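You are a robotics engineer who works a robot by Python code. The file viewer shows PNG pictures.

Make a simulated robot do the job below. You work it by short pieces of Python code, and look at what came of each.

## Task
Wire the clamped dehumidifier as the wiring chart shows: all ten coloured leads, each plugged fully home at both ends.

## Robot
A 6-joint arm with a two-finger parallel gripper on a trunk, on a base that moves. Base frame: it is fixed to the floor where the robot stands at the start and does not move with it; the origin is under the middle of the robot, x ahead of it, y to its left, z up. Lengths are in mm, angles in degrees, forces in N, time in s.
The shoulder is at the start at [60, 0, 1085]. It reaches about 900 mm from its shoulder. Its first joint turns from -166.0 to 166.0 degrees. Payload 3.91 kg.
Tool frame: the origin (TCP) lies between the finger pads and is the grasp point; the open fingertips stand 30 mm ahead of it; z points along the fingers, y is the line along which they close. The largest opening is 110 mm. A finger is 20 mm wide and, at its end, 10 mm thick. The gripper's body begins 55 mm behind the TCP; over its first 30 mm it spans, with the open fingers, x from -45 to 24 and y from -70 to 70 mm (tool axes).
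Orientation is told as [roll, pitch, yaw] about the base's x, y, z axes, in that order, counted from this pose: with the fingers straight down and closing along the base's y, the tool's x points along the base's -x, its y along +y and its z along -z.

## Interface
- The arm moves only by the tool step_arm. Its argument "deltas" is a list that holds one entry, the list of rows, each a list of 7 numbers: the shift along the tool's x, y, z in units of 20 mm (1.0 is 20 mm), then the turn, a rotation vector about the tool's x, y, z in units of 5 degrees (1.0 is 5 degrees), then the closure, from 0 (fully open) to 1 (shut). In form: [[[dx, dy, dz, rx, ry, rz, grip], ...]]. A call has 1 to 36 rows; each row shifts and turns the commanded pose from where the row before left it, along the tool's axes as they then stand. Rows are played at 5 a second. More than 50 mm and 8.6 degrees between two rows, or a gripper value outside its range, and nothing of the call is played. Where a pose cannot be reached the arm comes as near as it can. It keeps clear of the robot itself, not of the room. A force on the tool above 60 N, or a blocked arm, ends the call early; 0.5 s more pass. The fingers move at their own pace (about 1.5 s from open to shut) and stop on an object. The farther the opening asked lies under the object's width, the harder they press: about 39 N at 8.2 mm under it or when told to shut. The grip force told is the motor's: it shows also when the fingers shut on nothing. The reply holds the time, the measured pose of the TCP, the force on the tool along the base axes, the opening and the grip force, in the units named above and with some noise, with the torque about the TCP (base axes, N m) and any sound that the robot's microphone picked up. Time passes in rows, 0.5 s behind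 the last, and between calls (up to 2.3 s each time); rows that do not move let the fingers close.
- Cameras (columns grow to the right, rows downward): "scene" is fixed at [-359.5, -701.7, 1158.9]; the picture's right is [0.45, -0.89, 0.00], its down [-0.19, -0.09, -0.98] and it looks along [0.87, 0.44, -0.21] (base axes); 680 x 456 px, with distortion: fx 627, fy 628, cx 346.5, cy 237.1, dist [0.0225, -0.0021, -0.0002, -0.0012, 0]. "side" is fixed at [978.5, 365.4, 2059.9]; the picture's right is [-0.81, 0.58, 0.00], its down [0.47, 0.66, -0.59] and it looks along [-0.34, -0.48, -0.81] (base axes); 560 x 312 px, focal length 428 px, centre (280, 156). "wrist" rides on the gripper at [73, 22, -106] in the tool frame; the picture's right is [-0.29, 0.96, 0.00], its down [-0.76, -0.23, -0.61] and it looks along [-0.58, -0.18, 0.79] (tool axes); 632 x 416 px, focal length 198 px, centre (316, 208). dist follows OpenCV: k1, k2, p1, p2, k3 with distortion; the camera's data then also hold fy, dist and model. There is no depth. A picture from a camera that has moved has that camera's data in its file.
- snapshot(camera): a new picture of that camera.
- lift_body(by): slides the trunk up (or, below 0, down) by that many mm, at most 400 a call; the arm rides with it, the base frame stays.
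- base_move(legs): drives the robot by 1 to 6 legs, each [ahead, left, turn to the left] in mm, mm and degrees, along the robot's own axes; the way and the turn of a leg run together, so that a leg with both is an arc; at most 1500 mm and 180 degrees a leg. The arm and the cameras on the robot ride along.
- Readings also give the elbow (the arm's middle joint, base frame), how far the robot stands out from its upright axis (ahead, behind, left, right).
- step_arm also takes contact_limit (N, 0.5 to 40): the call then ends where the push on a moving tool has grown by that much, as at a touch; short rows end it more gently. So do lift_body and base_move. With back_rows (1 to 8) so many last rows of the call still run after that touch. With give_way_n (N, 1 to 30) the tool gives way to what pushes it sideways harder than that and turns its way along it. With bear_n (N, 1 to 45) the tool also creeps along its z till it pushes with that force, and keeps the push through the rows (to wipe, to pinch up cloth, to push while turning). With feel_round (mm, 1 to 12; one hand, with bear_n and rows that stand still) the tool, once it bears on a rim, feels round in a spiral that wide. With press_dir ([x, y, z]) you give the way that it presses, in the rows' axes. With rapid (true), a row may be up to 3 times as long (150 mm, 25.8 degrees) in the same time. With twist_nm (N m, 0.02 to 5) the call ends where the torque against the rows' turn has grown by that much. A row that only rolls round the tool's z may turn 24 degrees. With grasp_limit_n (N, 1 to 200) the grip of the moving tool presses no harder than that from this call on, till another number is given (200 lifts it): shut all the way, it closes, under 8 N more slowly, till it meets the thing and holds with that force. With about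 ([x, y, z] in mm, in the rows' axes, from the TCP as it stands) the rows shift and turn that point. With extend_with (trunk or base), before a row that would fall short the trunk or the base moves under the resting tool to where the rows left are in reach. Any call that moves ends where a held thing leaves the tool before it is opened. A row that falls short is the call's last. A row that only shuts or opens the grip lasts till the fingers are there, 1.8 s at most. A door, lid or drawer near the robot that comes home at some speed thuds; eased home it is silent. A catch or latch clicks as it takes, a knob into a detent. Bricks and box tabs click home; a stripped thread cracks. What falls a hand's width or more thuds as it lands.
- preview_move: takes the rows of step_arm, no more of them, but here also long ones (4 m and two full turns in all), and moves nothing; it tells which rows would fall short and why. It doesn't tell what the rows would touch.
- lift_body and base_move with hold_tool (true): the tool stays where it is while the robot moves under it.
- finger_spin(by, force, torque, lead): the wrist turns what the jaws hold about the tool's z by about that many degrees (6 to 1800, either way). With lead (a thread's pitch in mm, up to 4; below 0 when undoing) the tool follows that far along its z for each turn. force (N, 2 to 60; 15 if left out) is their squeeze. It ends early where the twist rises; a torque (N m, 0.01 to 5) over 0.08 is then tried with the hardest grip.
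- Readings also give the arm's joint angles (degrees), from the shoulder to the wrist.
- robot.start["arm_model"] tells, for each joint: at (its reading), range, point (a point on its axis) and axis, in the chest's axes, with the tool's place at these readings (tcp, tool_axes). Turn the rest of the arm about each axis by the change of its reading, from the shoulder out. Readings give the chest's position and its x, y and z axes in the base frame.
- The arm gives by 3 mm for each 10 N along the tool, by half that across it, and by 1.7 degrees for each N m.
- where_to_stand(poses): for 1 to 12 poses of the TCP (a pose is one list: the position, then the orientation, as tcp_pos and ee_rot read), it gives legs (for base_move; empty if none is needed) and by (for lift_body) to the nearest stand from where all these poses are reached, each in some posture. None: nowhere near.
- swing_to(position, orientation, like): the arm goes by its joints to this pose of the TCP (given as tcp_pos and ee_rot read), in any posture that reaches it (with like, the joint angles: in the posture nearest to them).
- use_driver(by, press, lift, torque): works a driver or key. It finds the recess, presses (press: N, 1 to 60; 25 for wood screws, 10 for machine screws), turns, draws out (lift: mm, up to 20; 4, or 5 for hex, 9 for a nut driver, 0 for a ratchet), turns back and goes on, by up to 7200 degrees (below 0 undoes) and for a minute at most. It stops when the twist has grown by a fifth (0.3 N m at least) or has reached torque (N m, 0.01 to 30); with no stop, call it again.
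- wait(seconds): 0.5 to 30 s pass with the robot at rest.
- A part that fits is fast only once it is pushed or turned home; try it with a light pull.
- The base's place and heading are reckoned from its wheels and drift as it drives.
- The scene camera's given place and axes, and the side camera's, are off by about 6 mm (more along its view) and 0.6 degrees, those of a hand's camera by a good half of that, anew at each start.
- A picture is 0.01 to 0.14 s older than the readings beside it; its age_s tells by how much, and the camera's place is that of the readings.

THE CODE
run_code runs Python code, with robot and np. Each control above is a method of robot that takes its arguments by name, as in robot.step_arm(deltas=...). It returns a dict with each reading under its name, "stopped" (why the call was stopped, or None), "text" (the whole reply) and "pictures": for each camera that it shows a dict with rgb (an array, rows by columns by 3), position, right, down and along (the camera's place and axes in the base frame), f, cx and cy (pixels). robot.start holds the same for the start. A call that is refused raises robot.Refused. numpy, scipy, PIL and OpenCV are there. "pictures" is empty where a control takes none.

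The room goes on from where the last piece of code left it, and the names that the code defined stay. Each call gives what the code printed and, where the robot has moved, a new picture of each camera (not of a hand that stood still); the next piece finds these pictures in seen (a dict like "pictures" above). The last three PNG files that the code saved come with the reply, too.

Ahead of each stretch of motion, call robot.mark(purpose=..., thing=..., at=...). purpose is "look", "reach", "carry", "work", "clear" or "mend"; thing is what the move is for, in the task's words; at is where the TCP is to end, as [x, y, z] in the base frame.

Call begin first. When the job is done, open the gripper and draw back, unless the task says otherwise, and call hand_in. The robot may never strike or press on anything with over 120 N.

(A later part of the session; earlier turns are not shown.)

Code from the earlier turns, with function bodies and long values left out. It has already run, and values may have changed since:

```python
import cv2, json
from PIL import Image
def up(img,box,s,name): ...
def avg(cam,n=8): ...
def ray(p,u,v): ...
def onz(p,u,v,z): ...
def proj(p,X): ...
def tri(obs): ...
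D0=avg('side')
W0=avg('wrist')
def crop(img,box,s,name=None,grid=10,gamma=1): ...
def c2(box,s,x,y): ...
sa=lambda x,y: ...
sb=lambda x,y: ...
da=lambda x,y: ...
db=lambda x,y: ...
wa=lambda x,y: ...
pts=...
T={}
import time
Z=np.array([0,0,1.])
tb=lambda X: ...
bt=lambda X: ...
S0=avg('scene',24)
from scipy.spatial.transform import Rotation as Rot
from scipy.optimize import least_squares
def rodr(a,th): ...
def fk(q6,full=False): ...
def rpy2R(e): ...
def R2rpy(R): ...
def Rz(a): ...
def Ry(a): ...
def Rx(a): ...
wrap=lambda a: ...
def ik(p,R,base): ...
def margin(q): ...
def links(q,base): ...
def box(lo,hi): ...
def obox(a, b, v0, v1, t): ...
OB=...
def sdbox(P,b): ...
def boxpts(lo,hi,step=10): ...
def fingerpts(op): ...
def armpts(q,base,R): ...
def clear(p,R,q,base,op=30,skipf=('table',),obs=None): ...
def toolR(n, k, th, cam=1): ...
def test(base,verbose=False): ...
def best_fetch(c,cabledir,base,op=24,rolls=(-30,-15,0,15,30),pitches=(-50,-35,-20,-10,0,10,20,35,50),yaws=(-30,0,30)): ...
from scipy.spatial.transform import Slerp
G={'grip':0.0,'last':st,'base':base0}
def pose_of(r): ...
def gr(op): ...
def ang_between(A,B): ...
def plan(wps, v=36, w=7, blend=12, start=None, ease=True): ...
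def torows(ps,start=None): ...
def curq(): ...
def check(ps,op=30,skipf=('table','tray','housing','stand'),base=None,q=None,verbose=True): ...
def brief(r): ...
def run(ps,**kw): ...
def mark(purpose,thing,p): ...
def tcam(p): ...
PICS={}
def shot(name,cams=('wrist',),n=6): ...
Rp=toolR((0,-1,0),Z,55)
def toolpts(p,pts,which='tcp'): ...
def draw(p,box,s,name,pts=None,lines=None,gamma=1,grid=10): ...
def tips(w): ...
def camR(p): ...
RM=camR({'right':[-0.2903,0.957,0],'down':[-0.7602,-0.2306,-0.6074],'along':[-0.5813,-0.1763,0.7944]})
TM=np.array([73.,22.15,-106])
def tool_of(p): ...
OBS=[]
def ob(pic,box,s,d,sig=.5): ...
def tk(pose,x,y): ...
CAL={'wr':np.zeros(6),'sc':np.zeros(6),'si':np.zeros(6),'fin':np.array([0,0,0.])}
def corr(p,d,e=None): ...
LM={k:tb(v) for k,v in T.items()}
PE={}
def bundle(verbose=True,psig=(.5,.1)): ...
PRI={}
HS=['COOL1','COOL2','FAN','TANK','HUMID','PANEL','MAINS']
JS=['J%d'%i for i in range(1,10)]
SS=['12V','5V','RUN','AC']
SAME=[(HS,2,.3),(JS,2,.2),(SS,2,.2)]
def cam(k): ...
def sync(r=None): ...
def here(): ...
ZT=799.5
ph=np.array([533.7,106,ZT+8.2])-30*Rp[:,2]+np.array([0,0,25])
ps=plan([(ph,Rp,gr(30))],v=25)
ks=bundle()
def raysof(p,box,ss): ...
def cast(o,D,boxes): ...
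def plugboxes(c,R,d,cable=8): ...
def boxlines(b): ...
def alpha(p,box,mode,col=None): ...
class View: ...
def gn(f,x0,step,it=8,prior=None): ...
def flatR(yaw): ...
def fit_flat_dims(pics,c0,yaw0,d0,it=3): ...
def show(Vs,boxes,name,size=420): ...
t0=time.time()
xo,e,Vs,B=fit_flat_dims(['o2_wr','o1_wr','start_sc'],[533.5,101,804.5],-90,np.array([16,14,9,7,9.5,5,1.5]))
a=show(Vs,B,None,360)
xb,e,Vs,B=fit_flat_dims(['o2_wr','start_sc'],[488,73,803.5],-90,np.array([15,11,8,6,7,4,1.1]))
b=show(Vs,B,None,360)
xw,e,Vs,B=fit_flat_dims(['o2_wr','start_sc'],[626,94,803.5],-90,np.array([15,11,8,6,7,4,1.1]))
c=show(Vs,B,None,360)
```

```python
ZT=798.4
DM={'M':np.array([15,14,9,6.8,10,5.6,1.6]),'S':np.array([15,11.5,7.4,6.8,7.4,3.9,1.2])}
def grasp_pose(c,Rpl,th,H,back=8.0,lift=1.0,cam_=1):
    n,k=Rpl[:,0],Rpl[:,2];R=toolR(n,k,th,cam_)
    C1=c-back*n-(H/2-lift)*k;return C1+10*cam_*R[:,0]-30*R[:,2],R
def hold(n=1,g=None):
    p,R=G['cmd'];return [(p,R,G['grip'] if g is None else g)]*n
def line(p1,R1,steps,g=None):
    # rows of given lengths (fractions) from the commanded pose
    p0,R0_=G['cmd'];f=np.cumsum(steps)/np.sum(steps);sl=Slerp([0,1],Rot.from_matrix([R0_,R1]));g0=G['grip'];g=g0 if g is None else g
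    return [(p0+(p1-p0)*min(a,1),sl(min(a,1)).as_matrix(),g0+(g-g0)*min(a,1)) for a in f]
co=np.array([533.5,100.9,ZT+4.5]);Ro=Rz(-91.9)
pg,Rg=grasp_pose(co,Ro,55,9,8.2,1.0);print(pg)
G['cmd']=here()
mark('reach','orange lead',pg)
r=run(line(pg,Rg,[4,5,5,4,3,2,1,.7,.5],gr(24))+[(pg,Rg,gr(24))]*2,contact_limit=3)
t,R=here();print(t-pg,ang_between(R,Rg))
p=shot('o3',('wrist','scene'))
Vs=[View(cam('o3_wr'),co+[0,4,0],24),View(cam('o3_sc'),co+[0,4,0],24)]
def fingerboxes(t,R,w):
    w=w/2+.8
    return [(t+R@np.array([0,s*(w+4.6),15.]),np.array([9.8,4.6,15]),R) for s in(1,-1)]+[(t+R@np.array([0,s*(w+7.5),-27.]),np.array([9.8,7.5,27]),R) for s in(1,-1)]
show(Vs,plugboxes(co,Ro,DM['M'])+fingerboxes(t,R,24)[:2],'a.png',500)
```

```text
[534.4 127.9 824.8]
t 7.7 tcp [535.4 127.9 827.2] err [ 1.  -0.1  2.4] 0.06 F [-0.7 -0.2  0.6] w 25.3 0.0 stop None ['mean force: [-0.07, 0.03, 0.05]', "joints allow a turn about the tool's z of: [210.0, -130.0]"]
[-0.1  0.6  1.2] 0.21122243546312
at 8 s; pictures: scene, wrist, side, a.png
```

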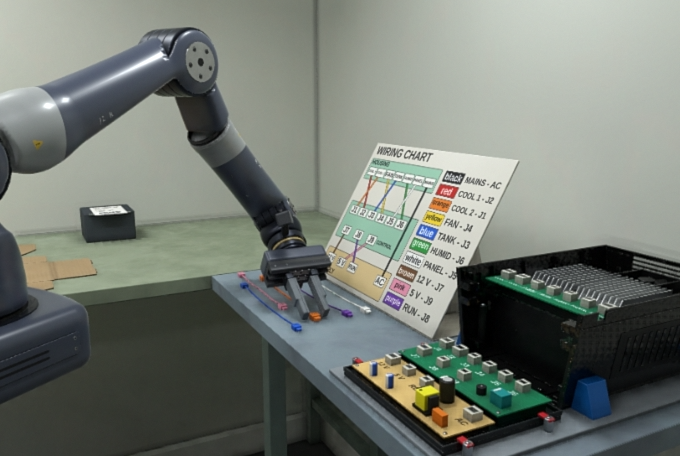

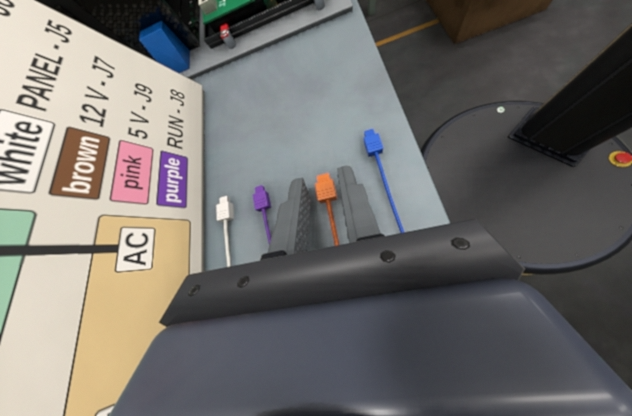

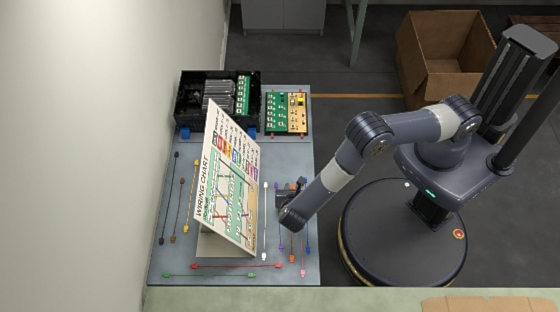

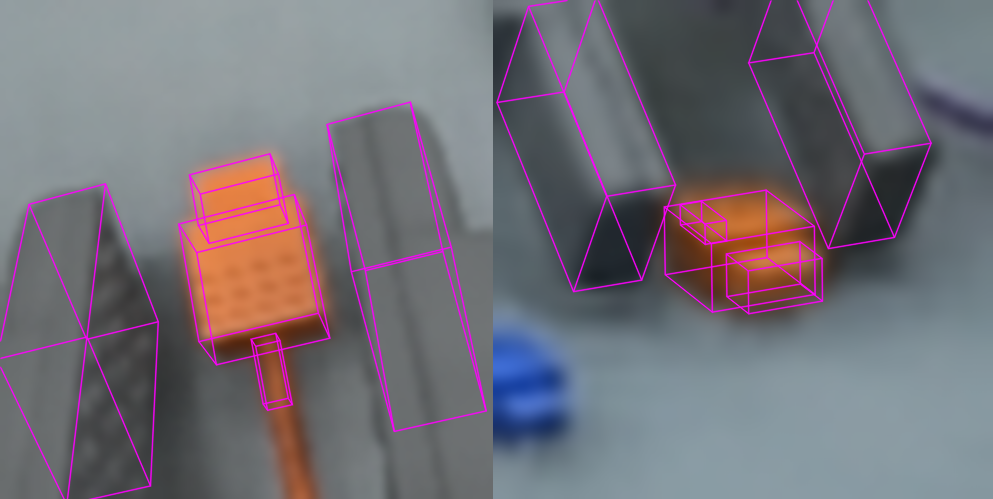

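```python
G['cmd']=here()
p1=pg+np.array([-.3,0,-.6])
r=run(line(p1,Rg,[1,1,1,1])+[(p1,Rg,gr(24))]*2,contact_limit=2)
t,R=here();print(t-pg,'C1',t+R@np.array([-10,0,30]))
```

```text
t 9.0 tcp [534.8 127.2 824.5] err [ 0.7 -0.8  0.3] 0.22 F [-0.9  0.7  2.5] w 25.3 0.1 stop stopped in row 4: the force on the tool changed by as much as was asked; the commanded pose now lies on the row's line, as far along as the tool got ["joints allow a turn about the tool's z of: [210.0, -130.0]", "stopped in row 4: the force on the tool changed by as much as was asked; the commanded pose now lies on the row's line, as far along as the tool got"]
[ 1.   0.2 -0.3] C1 [534.8 109.3 799.1]
at 9 s; pictures: scene, wrist, side
```

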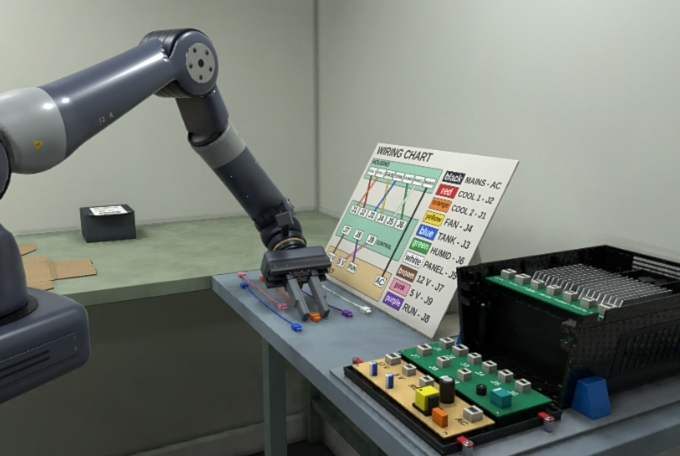

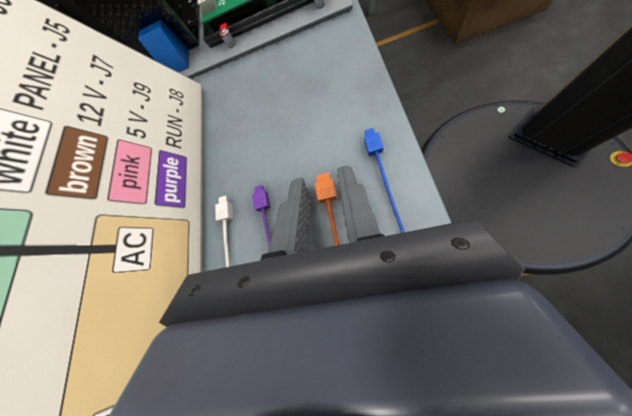

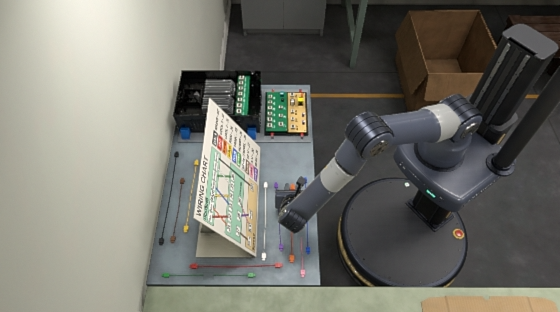

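```python
ZT=799.2
G['cmd']=here();p0,R_=G['cmd']
r=run([(p0+[0,0,.5],R_,G['grip']),(p0+[0,0,.5],R_,1.0)]+[(p0+[0,0,.5],R_,1.0)]*2)
t,R=here();print(t-pg,'C1',t+R@np.array([-10,0,30]))
p=shot('o4',('wrist','scene'))
def fit_plug(pics,c0,R0_,d,free='xyzabc',sig=None,extra=None,it=2,rad=20):
    # pose fit; offsets in the plug frame
    Vs=[View(cam(k),c0-4*R0_[:,0],rad) for k in pics];ii=['xyzabc'.index(a) for a in free];ex=extra or []
    def pose(x):
        v=np.zeros(6);v[ii]=x;return c0+R0_@v[:3],R0_@Rot.from_rotvec(np.radians(v[3:])).as_matrix()
    bx=lambda x:plugboxes(*pose(x),d)+ex
    x=np.zeros(len(ii));sg=np.array(sig if sig is not None else [3,3,3,10,10,10.])[ii]
    for j in range(it):
        for v in Vs: v.setmask(bx(x),2)
        x,e=gn(lambda x:np.concatenate([v.res(bx(x)) for v in Vs]),x,np.array([.25,.25,.25,1.5,1.5,1.5])[ii],6,prior=lambda x:x/sg*3)
    c,R=pose(x);return c,R,e,Vs,bx(x)
def inhand(c,Rpl,t,R): return R.T@(c-t),R.T@Rpl
def nomR(th): return toolR((1,0,0),Z,th).T
def descr(ih,th):
    c,Rr=ih;N=nomR(th);d=c-np.array([-10,0,30.])
    print('shoulder from C1 (n,w,k)',np.round(N.T@d,2).tolist(),'rot(n,w,k)',np.degrees(Rot.from_matrix(N.T@Rr).as_rotvec()))
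c,Rr,e,Vs,B=fit_plug(['o4_wr','o4_sc'],np.array([534.3,100.9,ZT+4.5]),Rz(-91.9),DM['M'],extra=fingerboxes(t,R,12.6))
print(c,e);descr(inhand(c,Rr,t,R),55);show(Vs,B[:5],'a.png',500)
```

```text
t 10.1 tcp [534.8 126.9 824.8] err [-0.5 -1.2 -0.2] 0.29 F [0.2 0.2 0. ] w 13.2 38.5 stop None ['mean force: [0.26, 0.09, -0.01]', "joints allow a turn about the tool's z of: [210.0, -130.0]"]
[ 1.1 -0.2 -0. ] C1 [534.9 108.8 799.4]
[534.9 100.9 802.7] 1.3634617971217142
shoulder from C1 (n,w,k) [7.92, 0.26, 3.33] rot(n,w,k) [3.2 1.3 1.2]
at 10 s; pictures: scene, wrist, side, a.png
```

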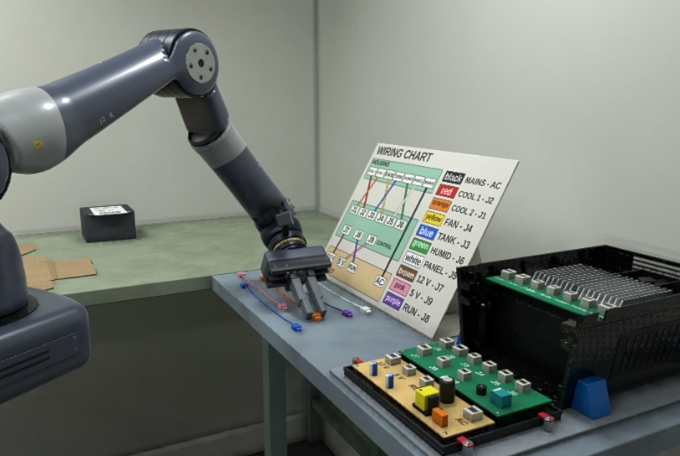

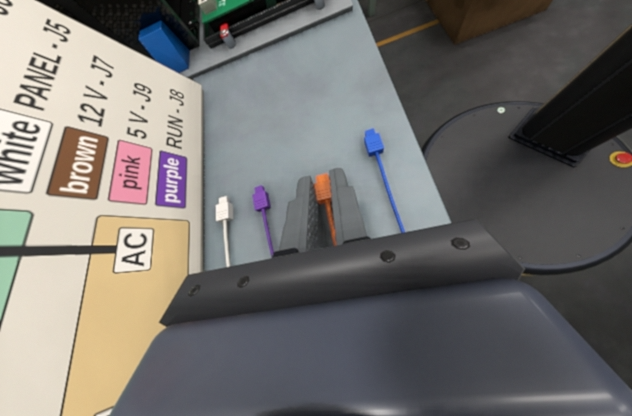

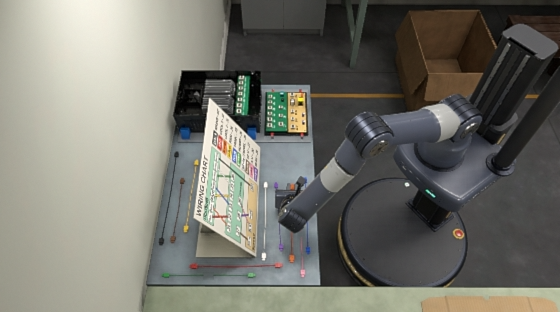

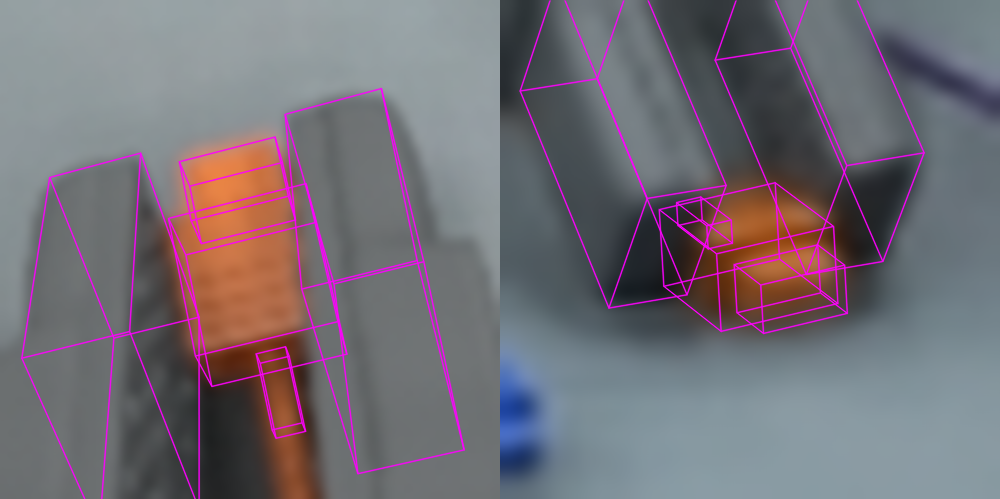

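```python
def ih_nom(th,n=8.,w=0.,k=4.): N=nomR(th);return np.array([-10,0,30.])+N@np.array([n,w,k]),N
IH=ih_nom(55,7.9,.2,3.8)
def plugR(n,k): n=np.array(n,float);k=np.array(k,float);return np.stack([n,np.cross(k,n),k],1)
RS=plugR(-Z,(-1,0,0))
def tool_for(c,Rpl,ih=None):
    ih=IH if ih is None else ih;R=Rpl@ih[1].T;return np.array(c,float)-R@ih[0],R
def plug_now(ih=None):
    ih=IH if ih is None else ih;t,R=here();return t+R@ih[0],R@ih[1]
def mid(Ra,Rb,f): return Slerp([0,1],Rot.from_matrix([Ra,Rb]))(f).as_matrix()
G['cmd']=here();c,Rr=plug_now()
wps=[tool_for(c+[0,-15,30],Rr),tool_for([537,0,875],mid(Rr,RS,.3)),tool_for([555,-105,895],mid(Rr,RS,.8)),tool_for(LM['J1']+[0,0,38],RS)]
ps=plan(wps,v=24,w=6,blend=18)
if check(ps):
    mark('carry','orange lead',wps[-1][0]);r=run(ps);p=shot('o5',('wrist','scene','side'));print(plug_now())
    crop(p['rgb'],(190,70,450,270),5,'a.png');crop(PICS['o5_sc']['rgb'],(310,230,530,400),6,'b.png')
```

```text
rows 24 margin 32 maxjump 15 clear (25.6, 'finger-hwallL', 23) qend [ 58.1  50.1  88.2  55.9  15.4 -73.8]
t 16.1 tcp [ 590.9 -142.3  900.8] err [-1.1 -0.2 -0.6] 0.3 F [ 0.1 -0.2 -0.7] w 13.2 39.1 stop None ["joints allow a turn about the tool's z of: [250.0, -100.0]"]
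(array([ 612.8, -141.9,  875. ]), array([[ 0., -0., -1.],
       [-0., -1.,  0.],
       [-1.,  0., -0.]]))
at 16 s; pictures: scene, wrist, side, a.png, b.png
```

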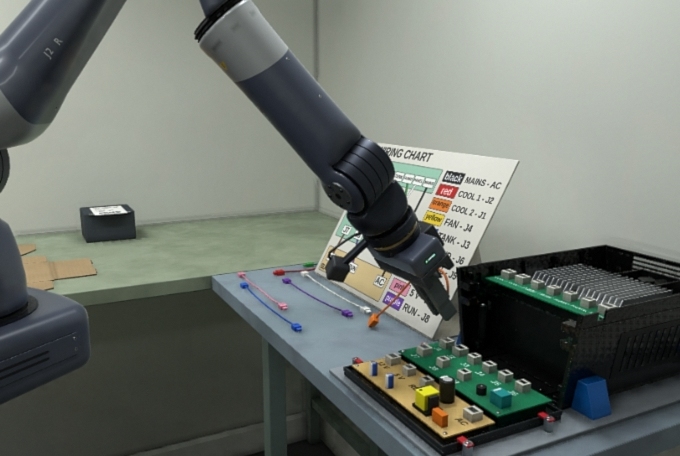

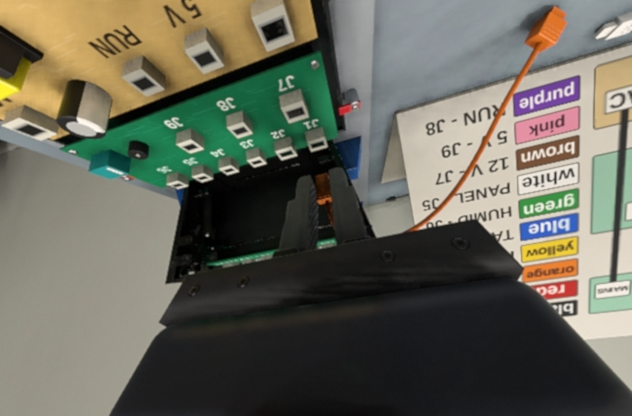

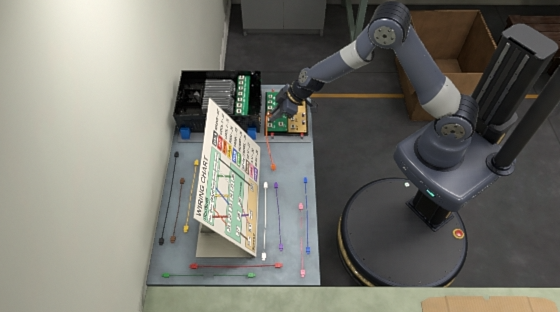

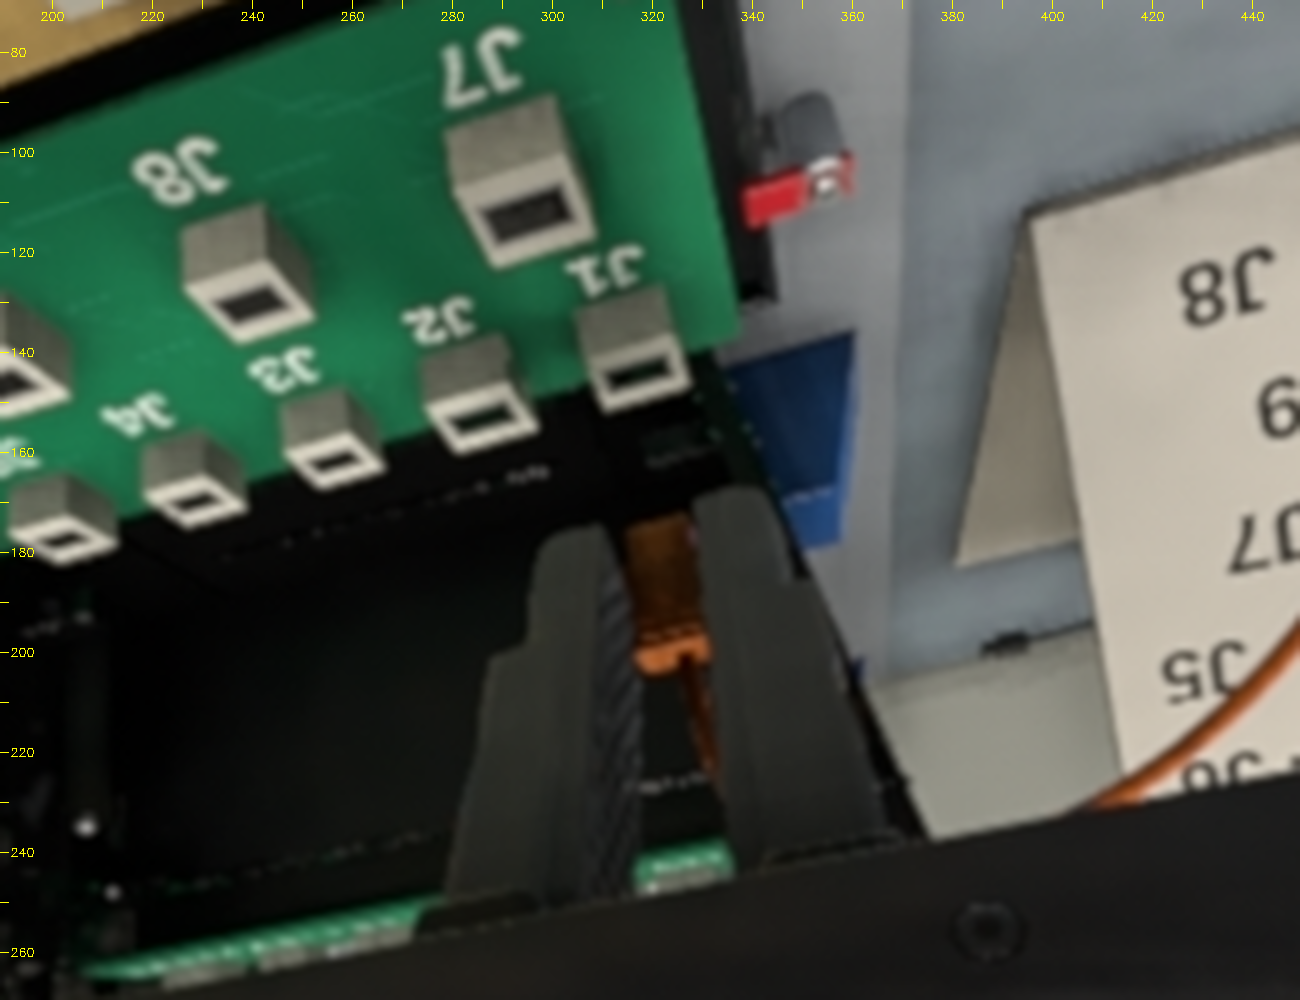

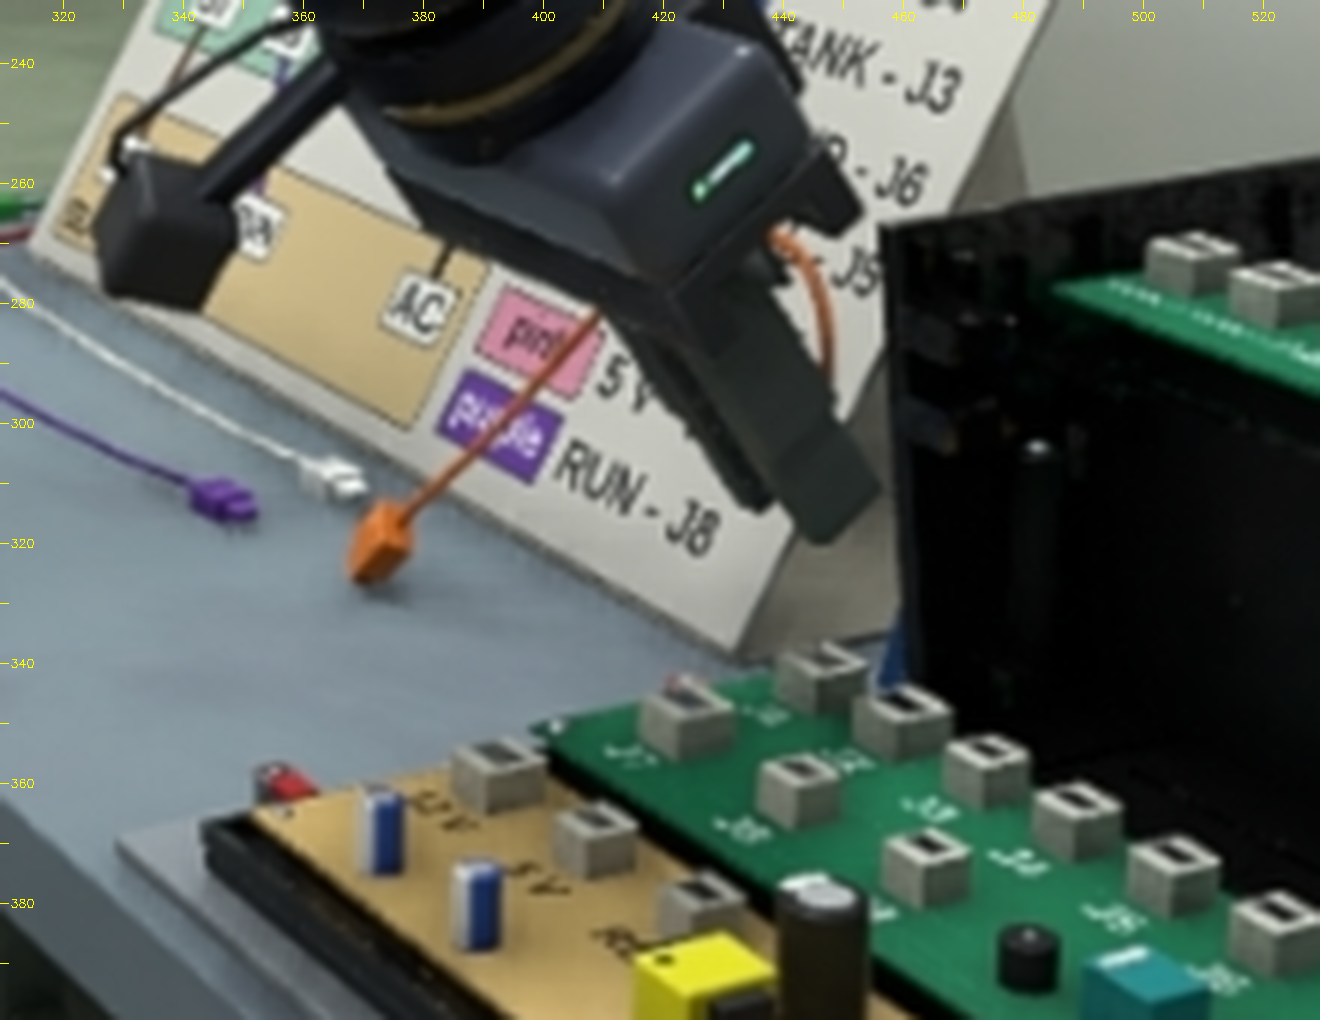

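```python
SZ={k:'S' for k in HS+JS+SS};SZ.update({k:'M' for k in('J1','J2','J7','12V','COOL1','COOL2')});SZ.update(AC='L',MAINS='L')
SD={'M':np.array([12.3,16.6,6.3,10.6,10]),'S':np.array([10.5,14,4.5,8,10]),'L':np.array([14,18.5,8,12.5,10])}
def sockboxes(c,d,yaw=0):
    R=Rz(yaw);return [(c-[0,0,d[4]/2],np.array([d[0],d[1],d[4]])/2,R),(c,np.array([d[2]/2,d[3]/2,.02]),R)]
def fit_sock(pic,name,dims=False,c0=None):
    p=cam(pic);c0=LM[name].copy() if c0 is None else c0;d0=SD[SZ[name]];v=View(p,c0-[0,0,3],14,ss=3)
    r=c0-p['position'];r/=np.linalg.norm(r);e1=np.cross(r,p['down']);e1/=np.linalg.norm(e1);e2=np.cross(r,e1)
    cc=lambda x:c0+x[0]*e1+x[1]*e2
    bx=lambda x:sockboxes(cc(x),x[2:7] if dims else d0,x[7] if dims else 0)
    x=np.r_[0,0,d0,0] if dims else np.zeros(2)
    for j in range(2):
        v.setmask(bx(x),2,1.2);x,e=gn(lambda x:v.res(bx(x)),x,([.25]*7+[1.]) if dims else [.3,.3],6)
    return proj(p,cc(x))[0],x,e,v,bx(x)
ims=[]
for n in('12V','5V','RUN','J7','J8','AC'):
    uv,x,e,v,B=fit_sock('o5_wr',n,True);print(n,uv,np.round(x,2).tolist(),round(e,2));ims.append(show([v],B,None,250))
Image.fromarray(np.hstack(ims)).save('a.png')
```

```text
12V [274.1  30. ] [-1.78, -0.48, 15.26, 15.45, 6.72, 11.15, 9.86, -0.39] 1.38
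5V [204.5  58.4] [-1.72, -0.1, 12.99, 13.29, 5.39, 9.02, 9.89, -0.42] 1.12
RUN [143.4  83.4] [-1.46, -0.14, 13.03, 13.64, 5.37, 8.89, 9.75, -0.45] 1.05
J7 [295.1 112.5] [-1.8, -0.54, 15.67, 15.53, 6.68, 11.43, 9.85, -0.87] 0.9
J8 [239.9 130.4] [-1.71, -0.49, 13.24, 13.33, 5.06, 8.78, 10.15, -0.0] 0.9
AC [ 30.3 129.7] [-0.9, 0.03, 15.53, 16.07, 6.91, 11.44, 9.81, -1.02] 1.69
at 16 s; pictures: a.png
```

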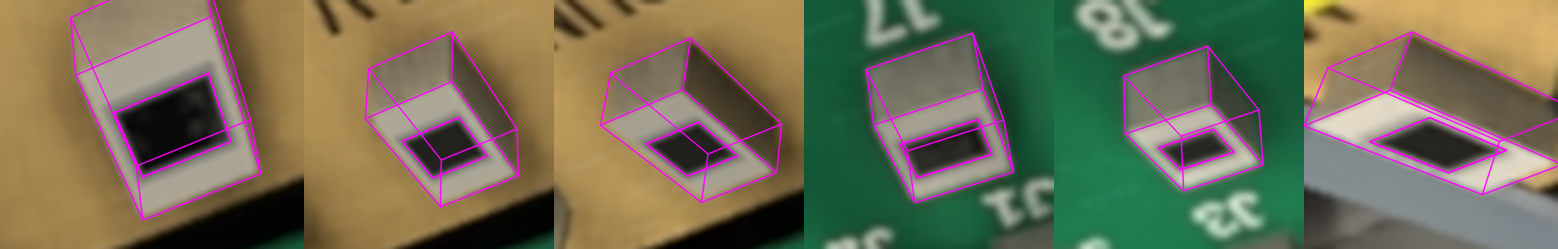

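```python
SD={'M':np.array([15.5,15.5,6.7,11.3,9.9]),'S':np.array([13.1,13.3,5.2,8.9,9.9])};SZ.update(AC='M',MAINS='M')
def addsocks(pic,names,sig=.3,viz=None,size=130):
    global OBS
    ims=[]
    for n in names:
        uv,x,e,v,B=fit_sock(pic,n)
        OBS=[o for o in OBS if not(o[0]==pic and o[1]==n)];OBS.append((pic,n,uv[0],uv[1],sig));print(n,np.round(x,1).tolist(),round(e,1),end='; ')
        if viz: ims.append(show([v],B,None,size))
    print()
    if viz: Image.fromarray(np.hstack(ims)).save(viz)
addsocks('o5_wr',JS+['12V','5V','RUN','AC'],viz='a.png',size=110)
addsocks('start_sc',JS+['12V','5V','AC']+HS[:6],viz='b.png',size=85)
addsocks('o1_wr',['J1','J2','J3','J4','J5','J7','J8','J9','12V','5V','RUN','COOL2'])
addsocks('start_wr',['J1','J4','J5','J6','J7','J8','J9','12V','5V','RUN','AC','MAINS'])
addsocks('o2_wr',['J1'])
ob('o5_wr',(190,70),5,{'chartBR':(1027,217),'ctlBL':(742,340)})
ob('o5_sc',(310,230),6,{tk('o5_wr',-10,-16.5):(872,487)},1.5)
ks=bundle(psig=(.6,.12))
for k in HS+JS+SS: print(k,np.round(LM[k],2).tolist(),end='; ')
```

```text
J1 [-1.7, -0.4] 1.7; J2 [-1.5, -0.2] 1.6; J3 [-1.6, -0.1] 1.3; J4 [-1.3, -0.1] 1.5; J5 [-1.5, -0.1] 1.6; J6 [-1.7, -0.0] 1.6; J7 [-1.9, -0.5] 0.9; J8 [-1.7, -0.5] 0.9; J9 [-1.8, -0.3] 1.2; 12V [-1.8, -0.5] 1.4; 5V [-1.7, -0.1] 1.2; RUN [-1.6, -0.1] 1.1; AC [-0.9, 0.1] 1.8; 
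J1 [-0.0, -0.3] 3.7; J2 [0.0, -0.3] 2.9; J3 [-0.1, -0.3] 1.8; J4 [-0.1, -0.4] 1.5; J5 [-0.3, -0.4] 1.8; J6 [-0.3, -0.3] 1.7; J7 [-0.2, -0.1] 1.8; J8 [-0.5, -0.2] 1.3; J9 [-0.6, -0.1] 1.7; 12V [-0.6, -0.2] 3.0; 5V [-0.3, -0.3] 3.0; AC [-0.4, -0.7] 2.9; COOL1 [-0.7, 0.8] 3.3; COOL2 [-0.2, 0.3] 2.4; FAN [-0.6, 0.2] 2.6; TANK [-0.3, 0.0] 1.8; HUMID [-0.4, 0.1] 2.5; PANEL [-0.3, 0.0] 2.7; 
J1 [0.2, -0.2] 1.5; J2 [-0.0, 0.1] 3.8; J3 [0.0, 0.0] 3.7; J4 [-0.2, 0.3] 3.7; J5 [0.0, 0.2] 3.5; J7 [0.2, -0.3] 1.6; J8 [0.3, -0.2] 1.3; J9 [0.3, -0.2] 1.4; 12V [0.2, -0.2] 1.4; 5V [0.2, -0.1] 1.4; RUN [0.3, -0.1] 1.4; COOL2 [0.9, -0.1] 4.4; 
J1 [0.1, -0.2] 1.4; J4 [-0.1, -0.2] 1.6; J5 [-0.2, -0.3] 1.5; J6 [-0.5, -0.4] 1.2; J7 [0.2, -0.4] 1.3; J8 [0.1, -0.6] 1.3; J9 [-0.4, -0.9] 1.2; 12V [0.3, -0.6] 1.4; 5V [0.1, -0.6] 1.1; RUN [0.2, -0.6] 1.0; AC [0.4, -0.2] 1.3; MAINS [-0.1, -1.4] 1.6; 
J1 [0.4, -0.7] 1.7; 
{'wr': array([-4.68, -3.21,  0.65, -0.21, -0.16, -0.4 ]), 'sc': array([ 3.  , -0.75, -0.26, -0.51,  0.25,  0.08]), 'si': array([-0.7 ,  3.39,  0.53, -0.44,  0.44,  0.04]), 'fin': array([-0.22,  0.76, -0.11])}
rms 0.25595685373097776
[('o5_sc', ('tool', 'o5_wr', -10, -16.5), array([2.33, 0.23]))]
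{'o1_wr': array([-0.28,  0.21,  0.15,  0.02,  0.03,  0.08]), 'start_wr': array([-0.12,  0.24, -0.08,  0.04,  0.01, -0.02]), 'o2_wr': array([ 0.62, -0.11,  0.25, -0.04, -0.03,  0.03]), 'o5_wr': array([-0.19, -0.36, -0.31, -0.03, -0.01,  0.01])}
COOL1 [720.7, -138.72, 918.28]; COOL2 [721.18, -166.01, 918.21]; FAN [721.04, -194.26, 918.25]; TANK [720.77, -222.33, 918.25]; HUMID [720.58, -250.3, 918.26]; PANEL [720.25, -278.47, 918.27]; MAINS [719.75, -305.8, 918.15]; J1 [614.34, -141.37, 836.83]; J2 [614.03, -170.31, 836.9]; J3 [613.95, -199.49, 836.87]; J4 [613.7, -228.31, 836.9]; J5 [613.58, -257.37, 836.88]; J6 [613.36, -286.3, 836.89]; J7 [573.32, -147.04, 836.9]; J8 [573.04, -189.04, 836.88]; J9 [572.85, -231.03, 836.88]; 12V [528.39, -140.73, 831.08]; 5V [528.15, -178.74, 831.07]; RUN [527.91, -216.6, 831.11]; AC [527.29, -302.6, 831.07];
at 16 s; pictures: a.png, b.png
```

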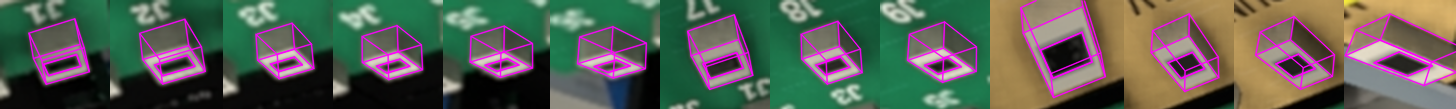

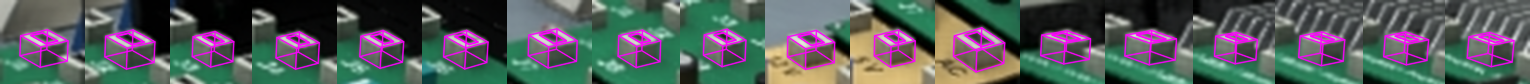

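```python
YAWB=-0.39;RS=Rz(YAWB)@plugR(-Z,(-1,0,0))
def socket_uv(pic,names):
    out=[]
    for n in names:
        uv,x,e,v,B=fit_sock(pic,n);out.append((n,uv,e))
    return out
def locate(pic,names,psig=(.8,.15),emax=2.6,verbose=True):
    # true tool pose of this picture, from the sockets it shows
    PE.pop(pic,None);obs=[o for o in socket_uv(pic,names) if o[2]<emax]
    f=lambda e:np.concatenate([((proj(corr(PICS[pic],CAL['wr'],e),[LM[o[0]] for o in obs])-np.array([o[1] for o in obs]))/.3).ravel(),e/([psig[0]]*3+[psig[1]]*3)])
    s=least_squares(f,np.zeros(6),loss='soft_l1');PE[pic]=s.x
    if verbose: print('pose error',np.round(s.x,2).tolist(),'n',len(obs),'rms px',round(.3*np.sqrt(np.mean(s.fun[:-6]**2)),2))
    return true_tool(pic)
def true_tool(pic):
    t,R=tool_of(PICS[pic]);e=PE.get(pic,np.zeros(6));return t+e[:3],Rot.from_rotvec(np.radians(e[3:])).as_matrix()@R
G['cmd']=true_tool('o5_wr')
tgt=tool_for(LM['J1']+[0,0,10],RS)
r=run(line(*tgt,[3,6,7,6,4,2]))
p=shot('o6',('wrist','scene','side'));t,R=locate('o6_wr',['J2','J3','J4','J7','J8','J9'])
print('plug - socket',t+R@IH[0]-LM['J1'],np.degrees(Rot.from_matrix(R@IH[1]@RS.T).as_rotvec()))
c,Rr,e,Vs,B=fit_plug(['o6_wr'],t+R@IH[0],R@IH[1],DM['M'],free='xy',extra=fingerboxes(t,R,12.6)+sockboxes(LM['J1'],SD['M']));descr(inhand(c,Rr,t,R),55)
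a=show(Vs,B[:2]+B[-2:],None,500);b=crop(p['rgb'],Vs[0].box,500/(Vs[0].box[3]-Vs[0].box[1]),grid=0,gamma=.6)[:499]
Image.fromarray(np.hstack([a,b])).save('a.png')
```

```text
t 17.6 tcp [ 592.9 -140.4  875. ] err [0.1 0.6 1.4] 0.41 F [ 0.7 -0.6  0.4] w 13.2 38.8 stop None ["joints allow a turn about the tool's z of: [260.0, -90.0]"]
pose error [-1.43, 0.03, -0.92, 0.03, -0.0, -0.04] n 3 rms px 0.08
plug - socket [-0.3  1.2 11.1] [ 0.1  0.1 -0. ]
shoulder from C1 (n,w,k) [8.09, 0.11, 3.8] rot(n,w,k) [-0.  0. -0.]
at 18 s; pictures: scene, wrist, side, a.png
```

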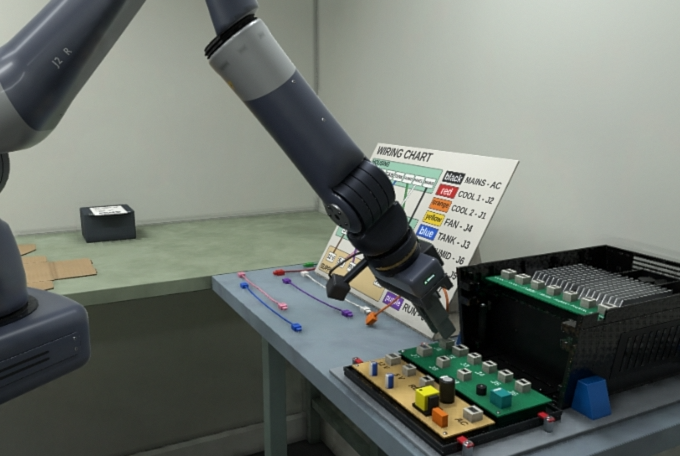

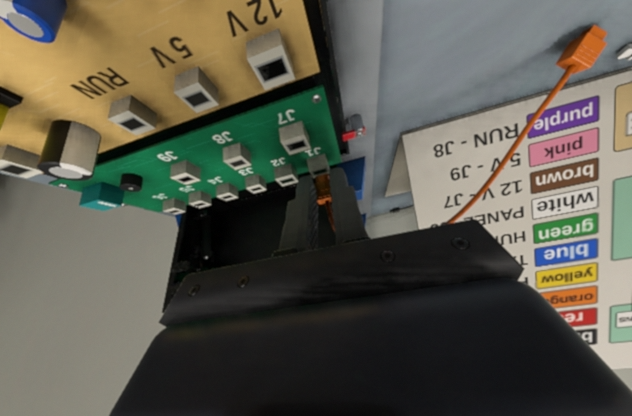

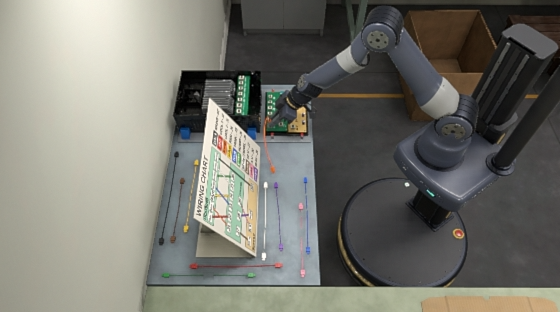

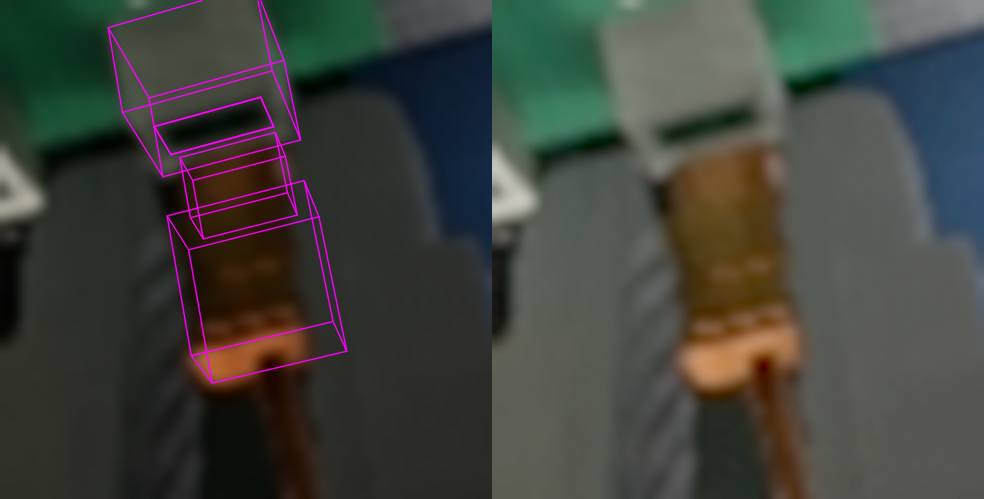

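```python
t,R=locate('o6_wr',['J2','J3','J4','J5','J7','J8','J9','12V','5V','RUN'],psig=(1,.15),emax=3.5)
IH=ih_nom(55,8.0,.15,3.8)
print('plug - socket',t+R@IH[0]-LM['J1'])
G['cmd']=(t,R)
ps=[tool_for(LM['J1']+[0,0,h],RS)+(1.0,) for h in(10,9,8.5,7.5,6.5,5.5,4.5,3.5,2.5,1.5,.5,-.5,-1.5)]
mark('work','orange lead',ps[-2][0])
r=run(ps,contact_limit=5)
p=shot('o7',('wrist',));t,R=locate('o7_wr',['J2','J3','J4','J5','J7','J8','J9','12V','5V','RUN'],psig=(1,.15),emax=3.5)
print('plug - socket',t+R@IH[0]-LM['J1'])
def look_in(pic,sock,dm,name='a.png',gamma=.6,size=420):
    t,R=true_tool(pic);v=View(cam(pic),t+R@IH[0]-2*(R@IH[1])[:,0],19);s=size/(v.box[3]-v.box[1])
    B=plugboxes(t+R@IH[0],R@IH[1],dm,0)+sockboxes(LM[sock],SD[SZ[sock]])
    a=draw(v.p,v.box,s,None,lines=[l for b in B for l in boxlines(b)],grid=0,gamma=gamma);b=crop(v.p['rgb'],v.box,s,grid=0,gamma=gamma)
    Image.fromarray(np.hstack([a,b])).save(name)
look_in('o7_wr','J1',DM['M'])
```

```text
pose error [-1.53, 0.02, -0.82, 0.08, -0.01, -0.11] n 6 rms px 0.07
plug - socket [-0.5  1.3 11.1]
t 20.2 tcp [ 593.6 -141.1  869.9] err [ 0.8 -0.1  7.7] 0.01 F [ 0.3 -1.  -0.9] w 13.2 38.8 stop stopped in row 10: the force on the tool changed by as much as was asked; the commanded pose now lies on the row's line, as far along as the tool got ["joints allow a turn about the tool's z of: [260.0, -90.0]", "stopped in row 10: the force on the tool changed by as much as was asked; the commanded pose now lies on the row's line, as far along as the tool got"]
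pose error [-0.63, 1.12, -0.25, 0.04, -0.08, -0.05] n 10 rms px 0.1
plug - socket [ 0.3 -0.4  5.3]
at 20 s; pictures: scene, wrist, side, a.png
```

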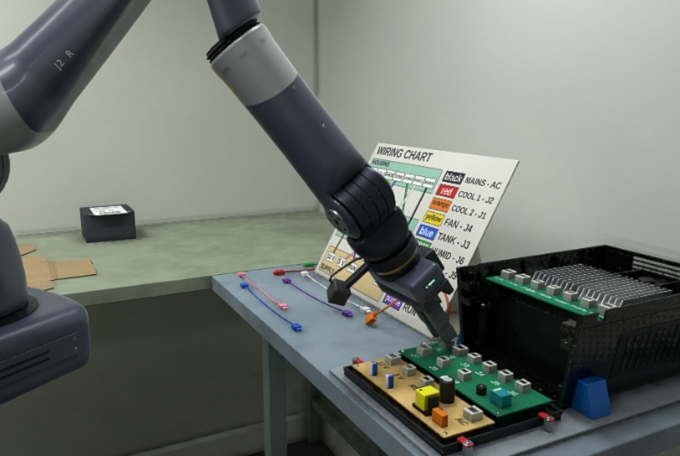

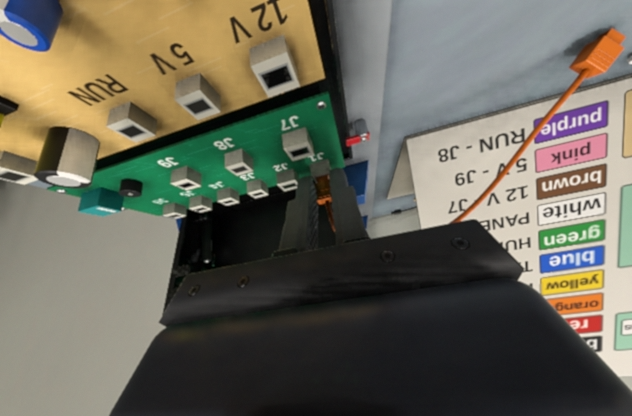

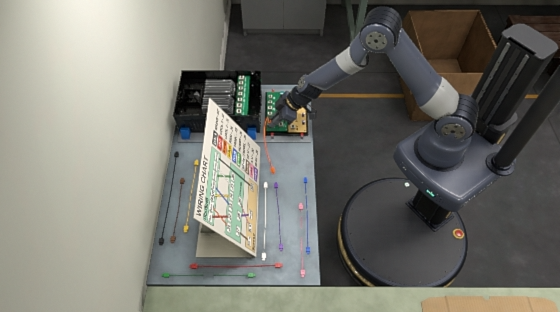

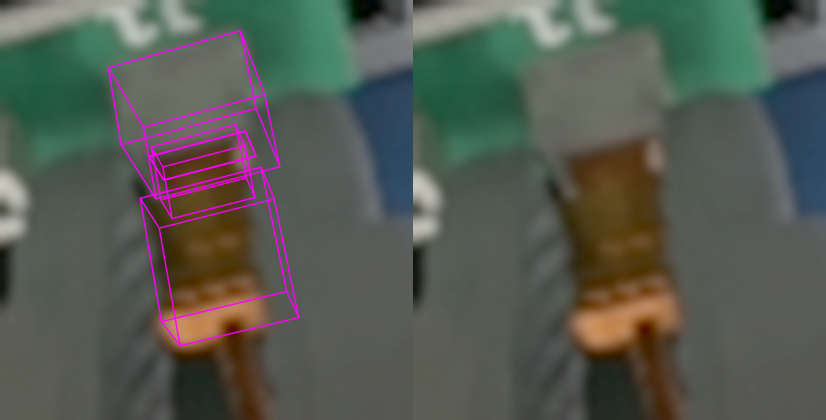

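```python
G['cmd']=(t,R)
def press(n=18,feel=2,rows=3,d=(0,0,-1)):
    R=G['cmd'][1];kw=dict(bear_n=n,press_dir=[float(a) for a in R.T@np.array(d,float)])
    if feel: kw['feel_round']=feel
    return run(hold(rows),**kw)
r=press(18,2)
NB=['J2','J3','J4','J5','J7','J8','J9','12V','5V','RUN']
p=shot('o8',('wrist',));t,R=locate('o8_wr',NB,psig=(1,.15),emax=3.5)
print('plug - socket',t+R@IH[0]-LM['J1'],np.degrees(Rot.from_matrix(R@IH[1]@RS.T).as_rotvec()))
look_in('o8_wr','J1',DM['M'])
```

```text
t 23.5 tcp [ 592.  -141.1  865.1] err [-1.1  0.2 -3.8] 1.83 F [-0.9  0.2  0.4] w 13.2 39.0 stop stopped in row 3: it sank and bears again, or is held from two sides; the commanded pose is now the measured one ['mean force: [-1.01, 0.75, 7.93]', "joints allow a turn about the tool's z of: [270.0, -70.0]", 'the tool went since the first touch: [-0.5, 0.6, -4.3]', 'heard: snap', 'stopped in row 3: it sank and bears again, or is held from two sides; the commanded pose is now the measured one']
pose error [0.35, 0.2, -0.82, 0.08, -0.06, -0.13] n 10 rms px 0.19
plug - socket [ 0.2 -0.1  1.2] [-0.4 -1.8  0.4]
at 23 s; pictures: scene, wrist, side, a.png
```

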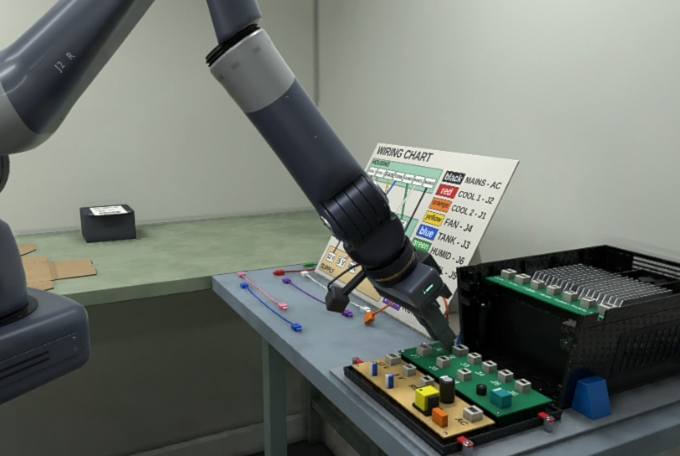

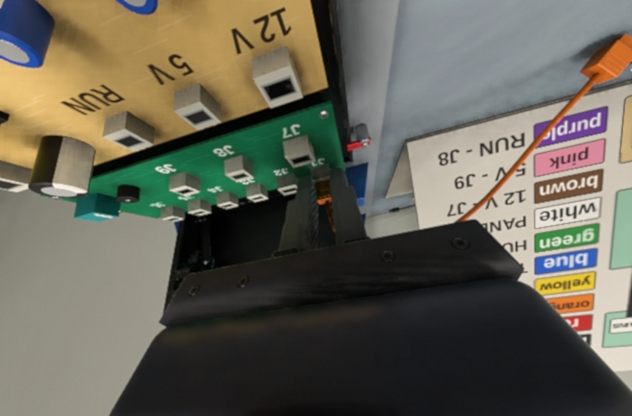

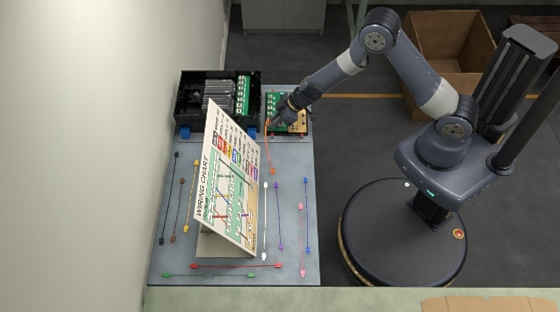

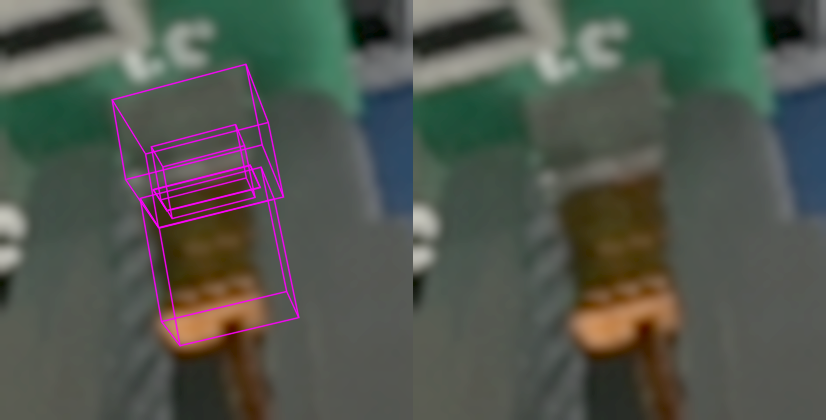

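```python
def pull(lim=2.5,n=10,stp=.3):
    p0,R=G['cmd'];return run([(p0+[0,0,stp*(i+1)],R,G['grip']) for i in range(n)],contact_limit=lim)
G['cmd']=(t,R)
r=pull()
p=shot('o9',('wrist',));t,R=locate('o9_wr',NB,psig=(1,.15),emax=3.5)
print('plug - socket',t+R@IH[0]-LM['J1'],np.degrees(Rot.from_matrix(R@IH[1]@RS.T).as_rotvec()))
shot('o9',('scene','side'))
a=crop(p['rgb'],(560,20,632,100),6);b=crop(PICS['o9_sc']['rgb'],(350,295,400,335),12);c=crop(PICS['o9_si']['rgb'],(255,150,295,190),12)
Image.fromarray(np.hstack([a,b,c])).save('a.png')
```

```text
t 25.6 tcp [ 592.1 -141.1  865.1] err [ 0.   0.1 -2. ] 0.31 F [-0.6  0.8 -1.9] w 13.2 38.6 stop stopped in row 8: the force on the tool changed by as much as was asked; the commanded pose now lies on the row's line, as far along as the tool got ["joints allow a turn about the tool's z of: [270.0, -70.0]", "stopped in row 8: the force on the tool changed by as much as was asked; the commanded pose now lies on the row's line, as far along as the tool got"]
pose error [0.08, 0.87, -0.29, -0.0, -0.07, -0.14] n 10 rms px 0.13
plug - socket [ 0.2 -0.2  1.2] [-0.4 -1.7  0.3]
at 26 s; pictures: scene, wrist, side, a.png
```

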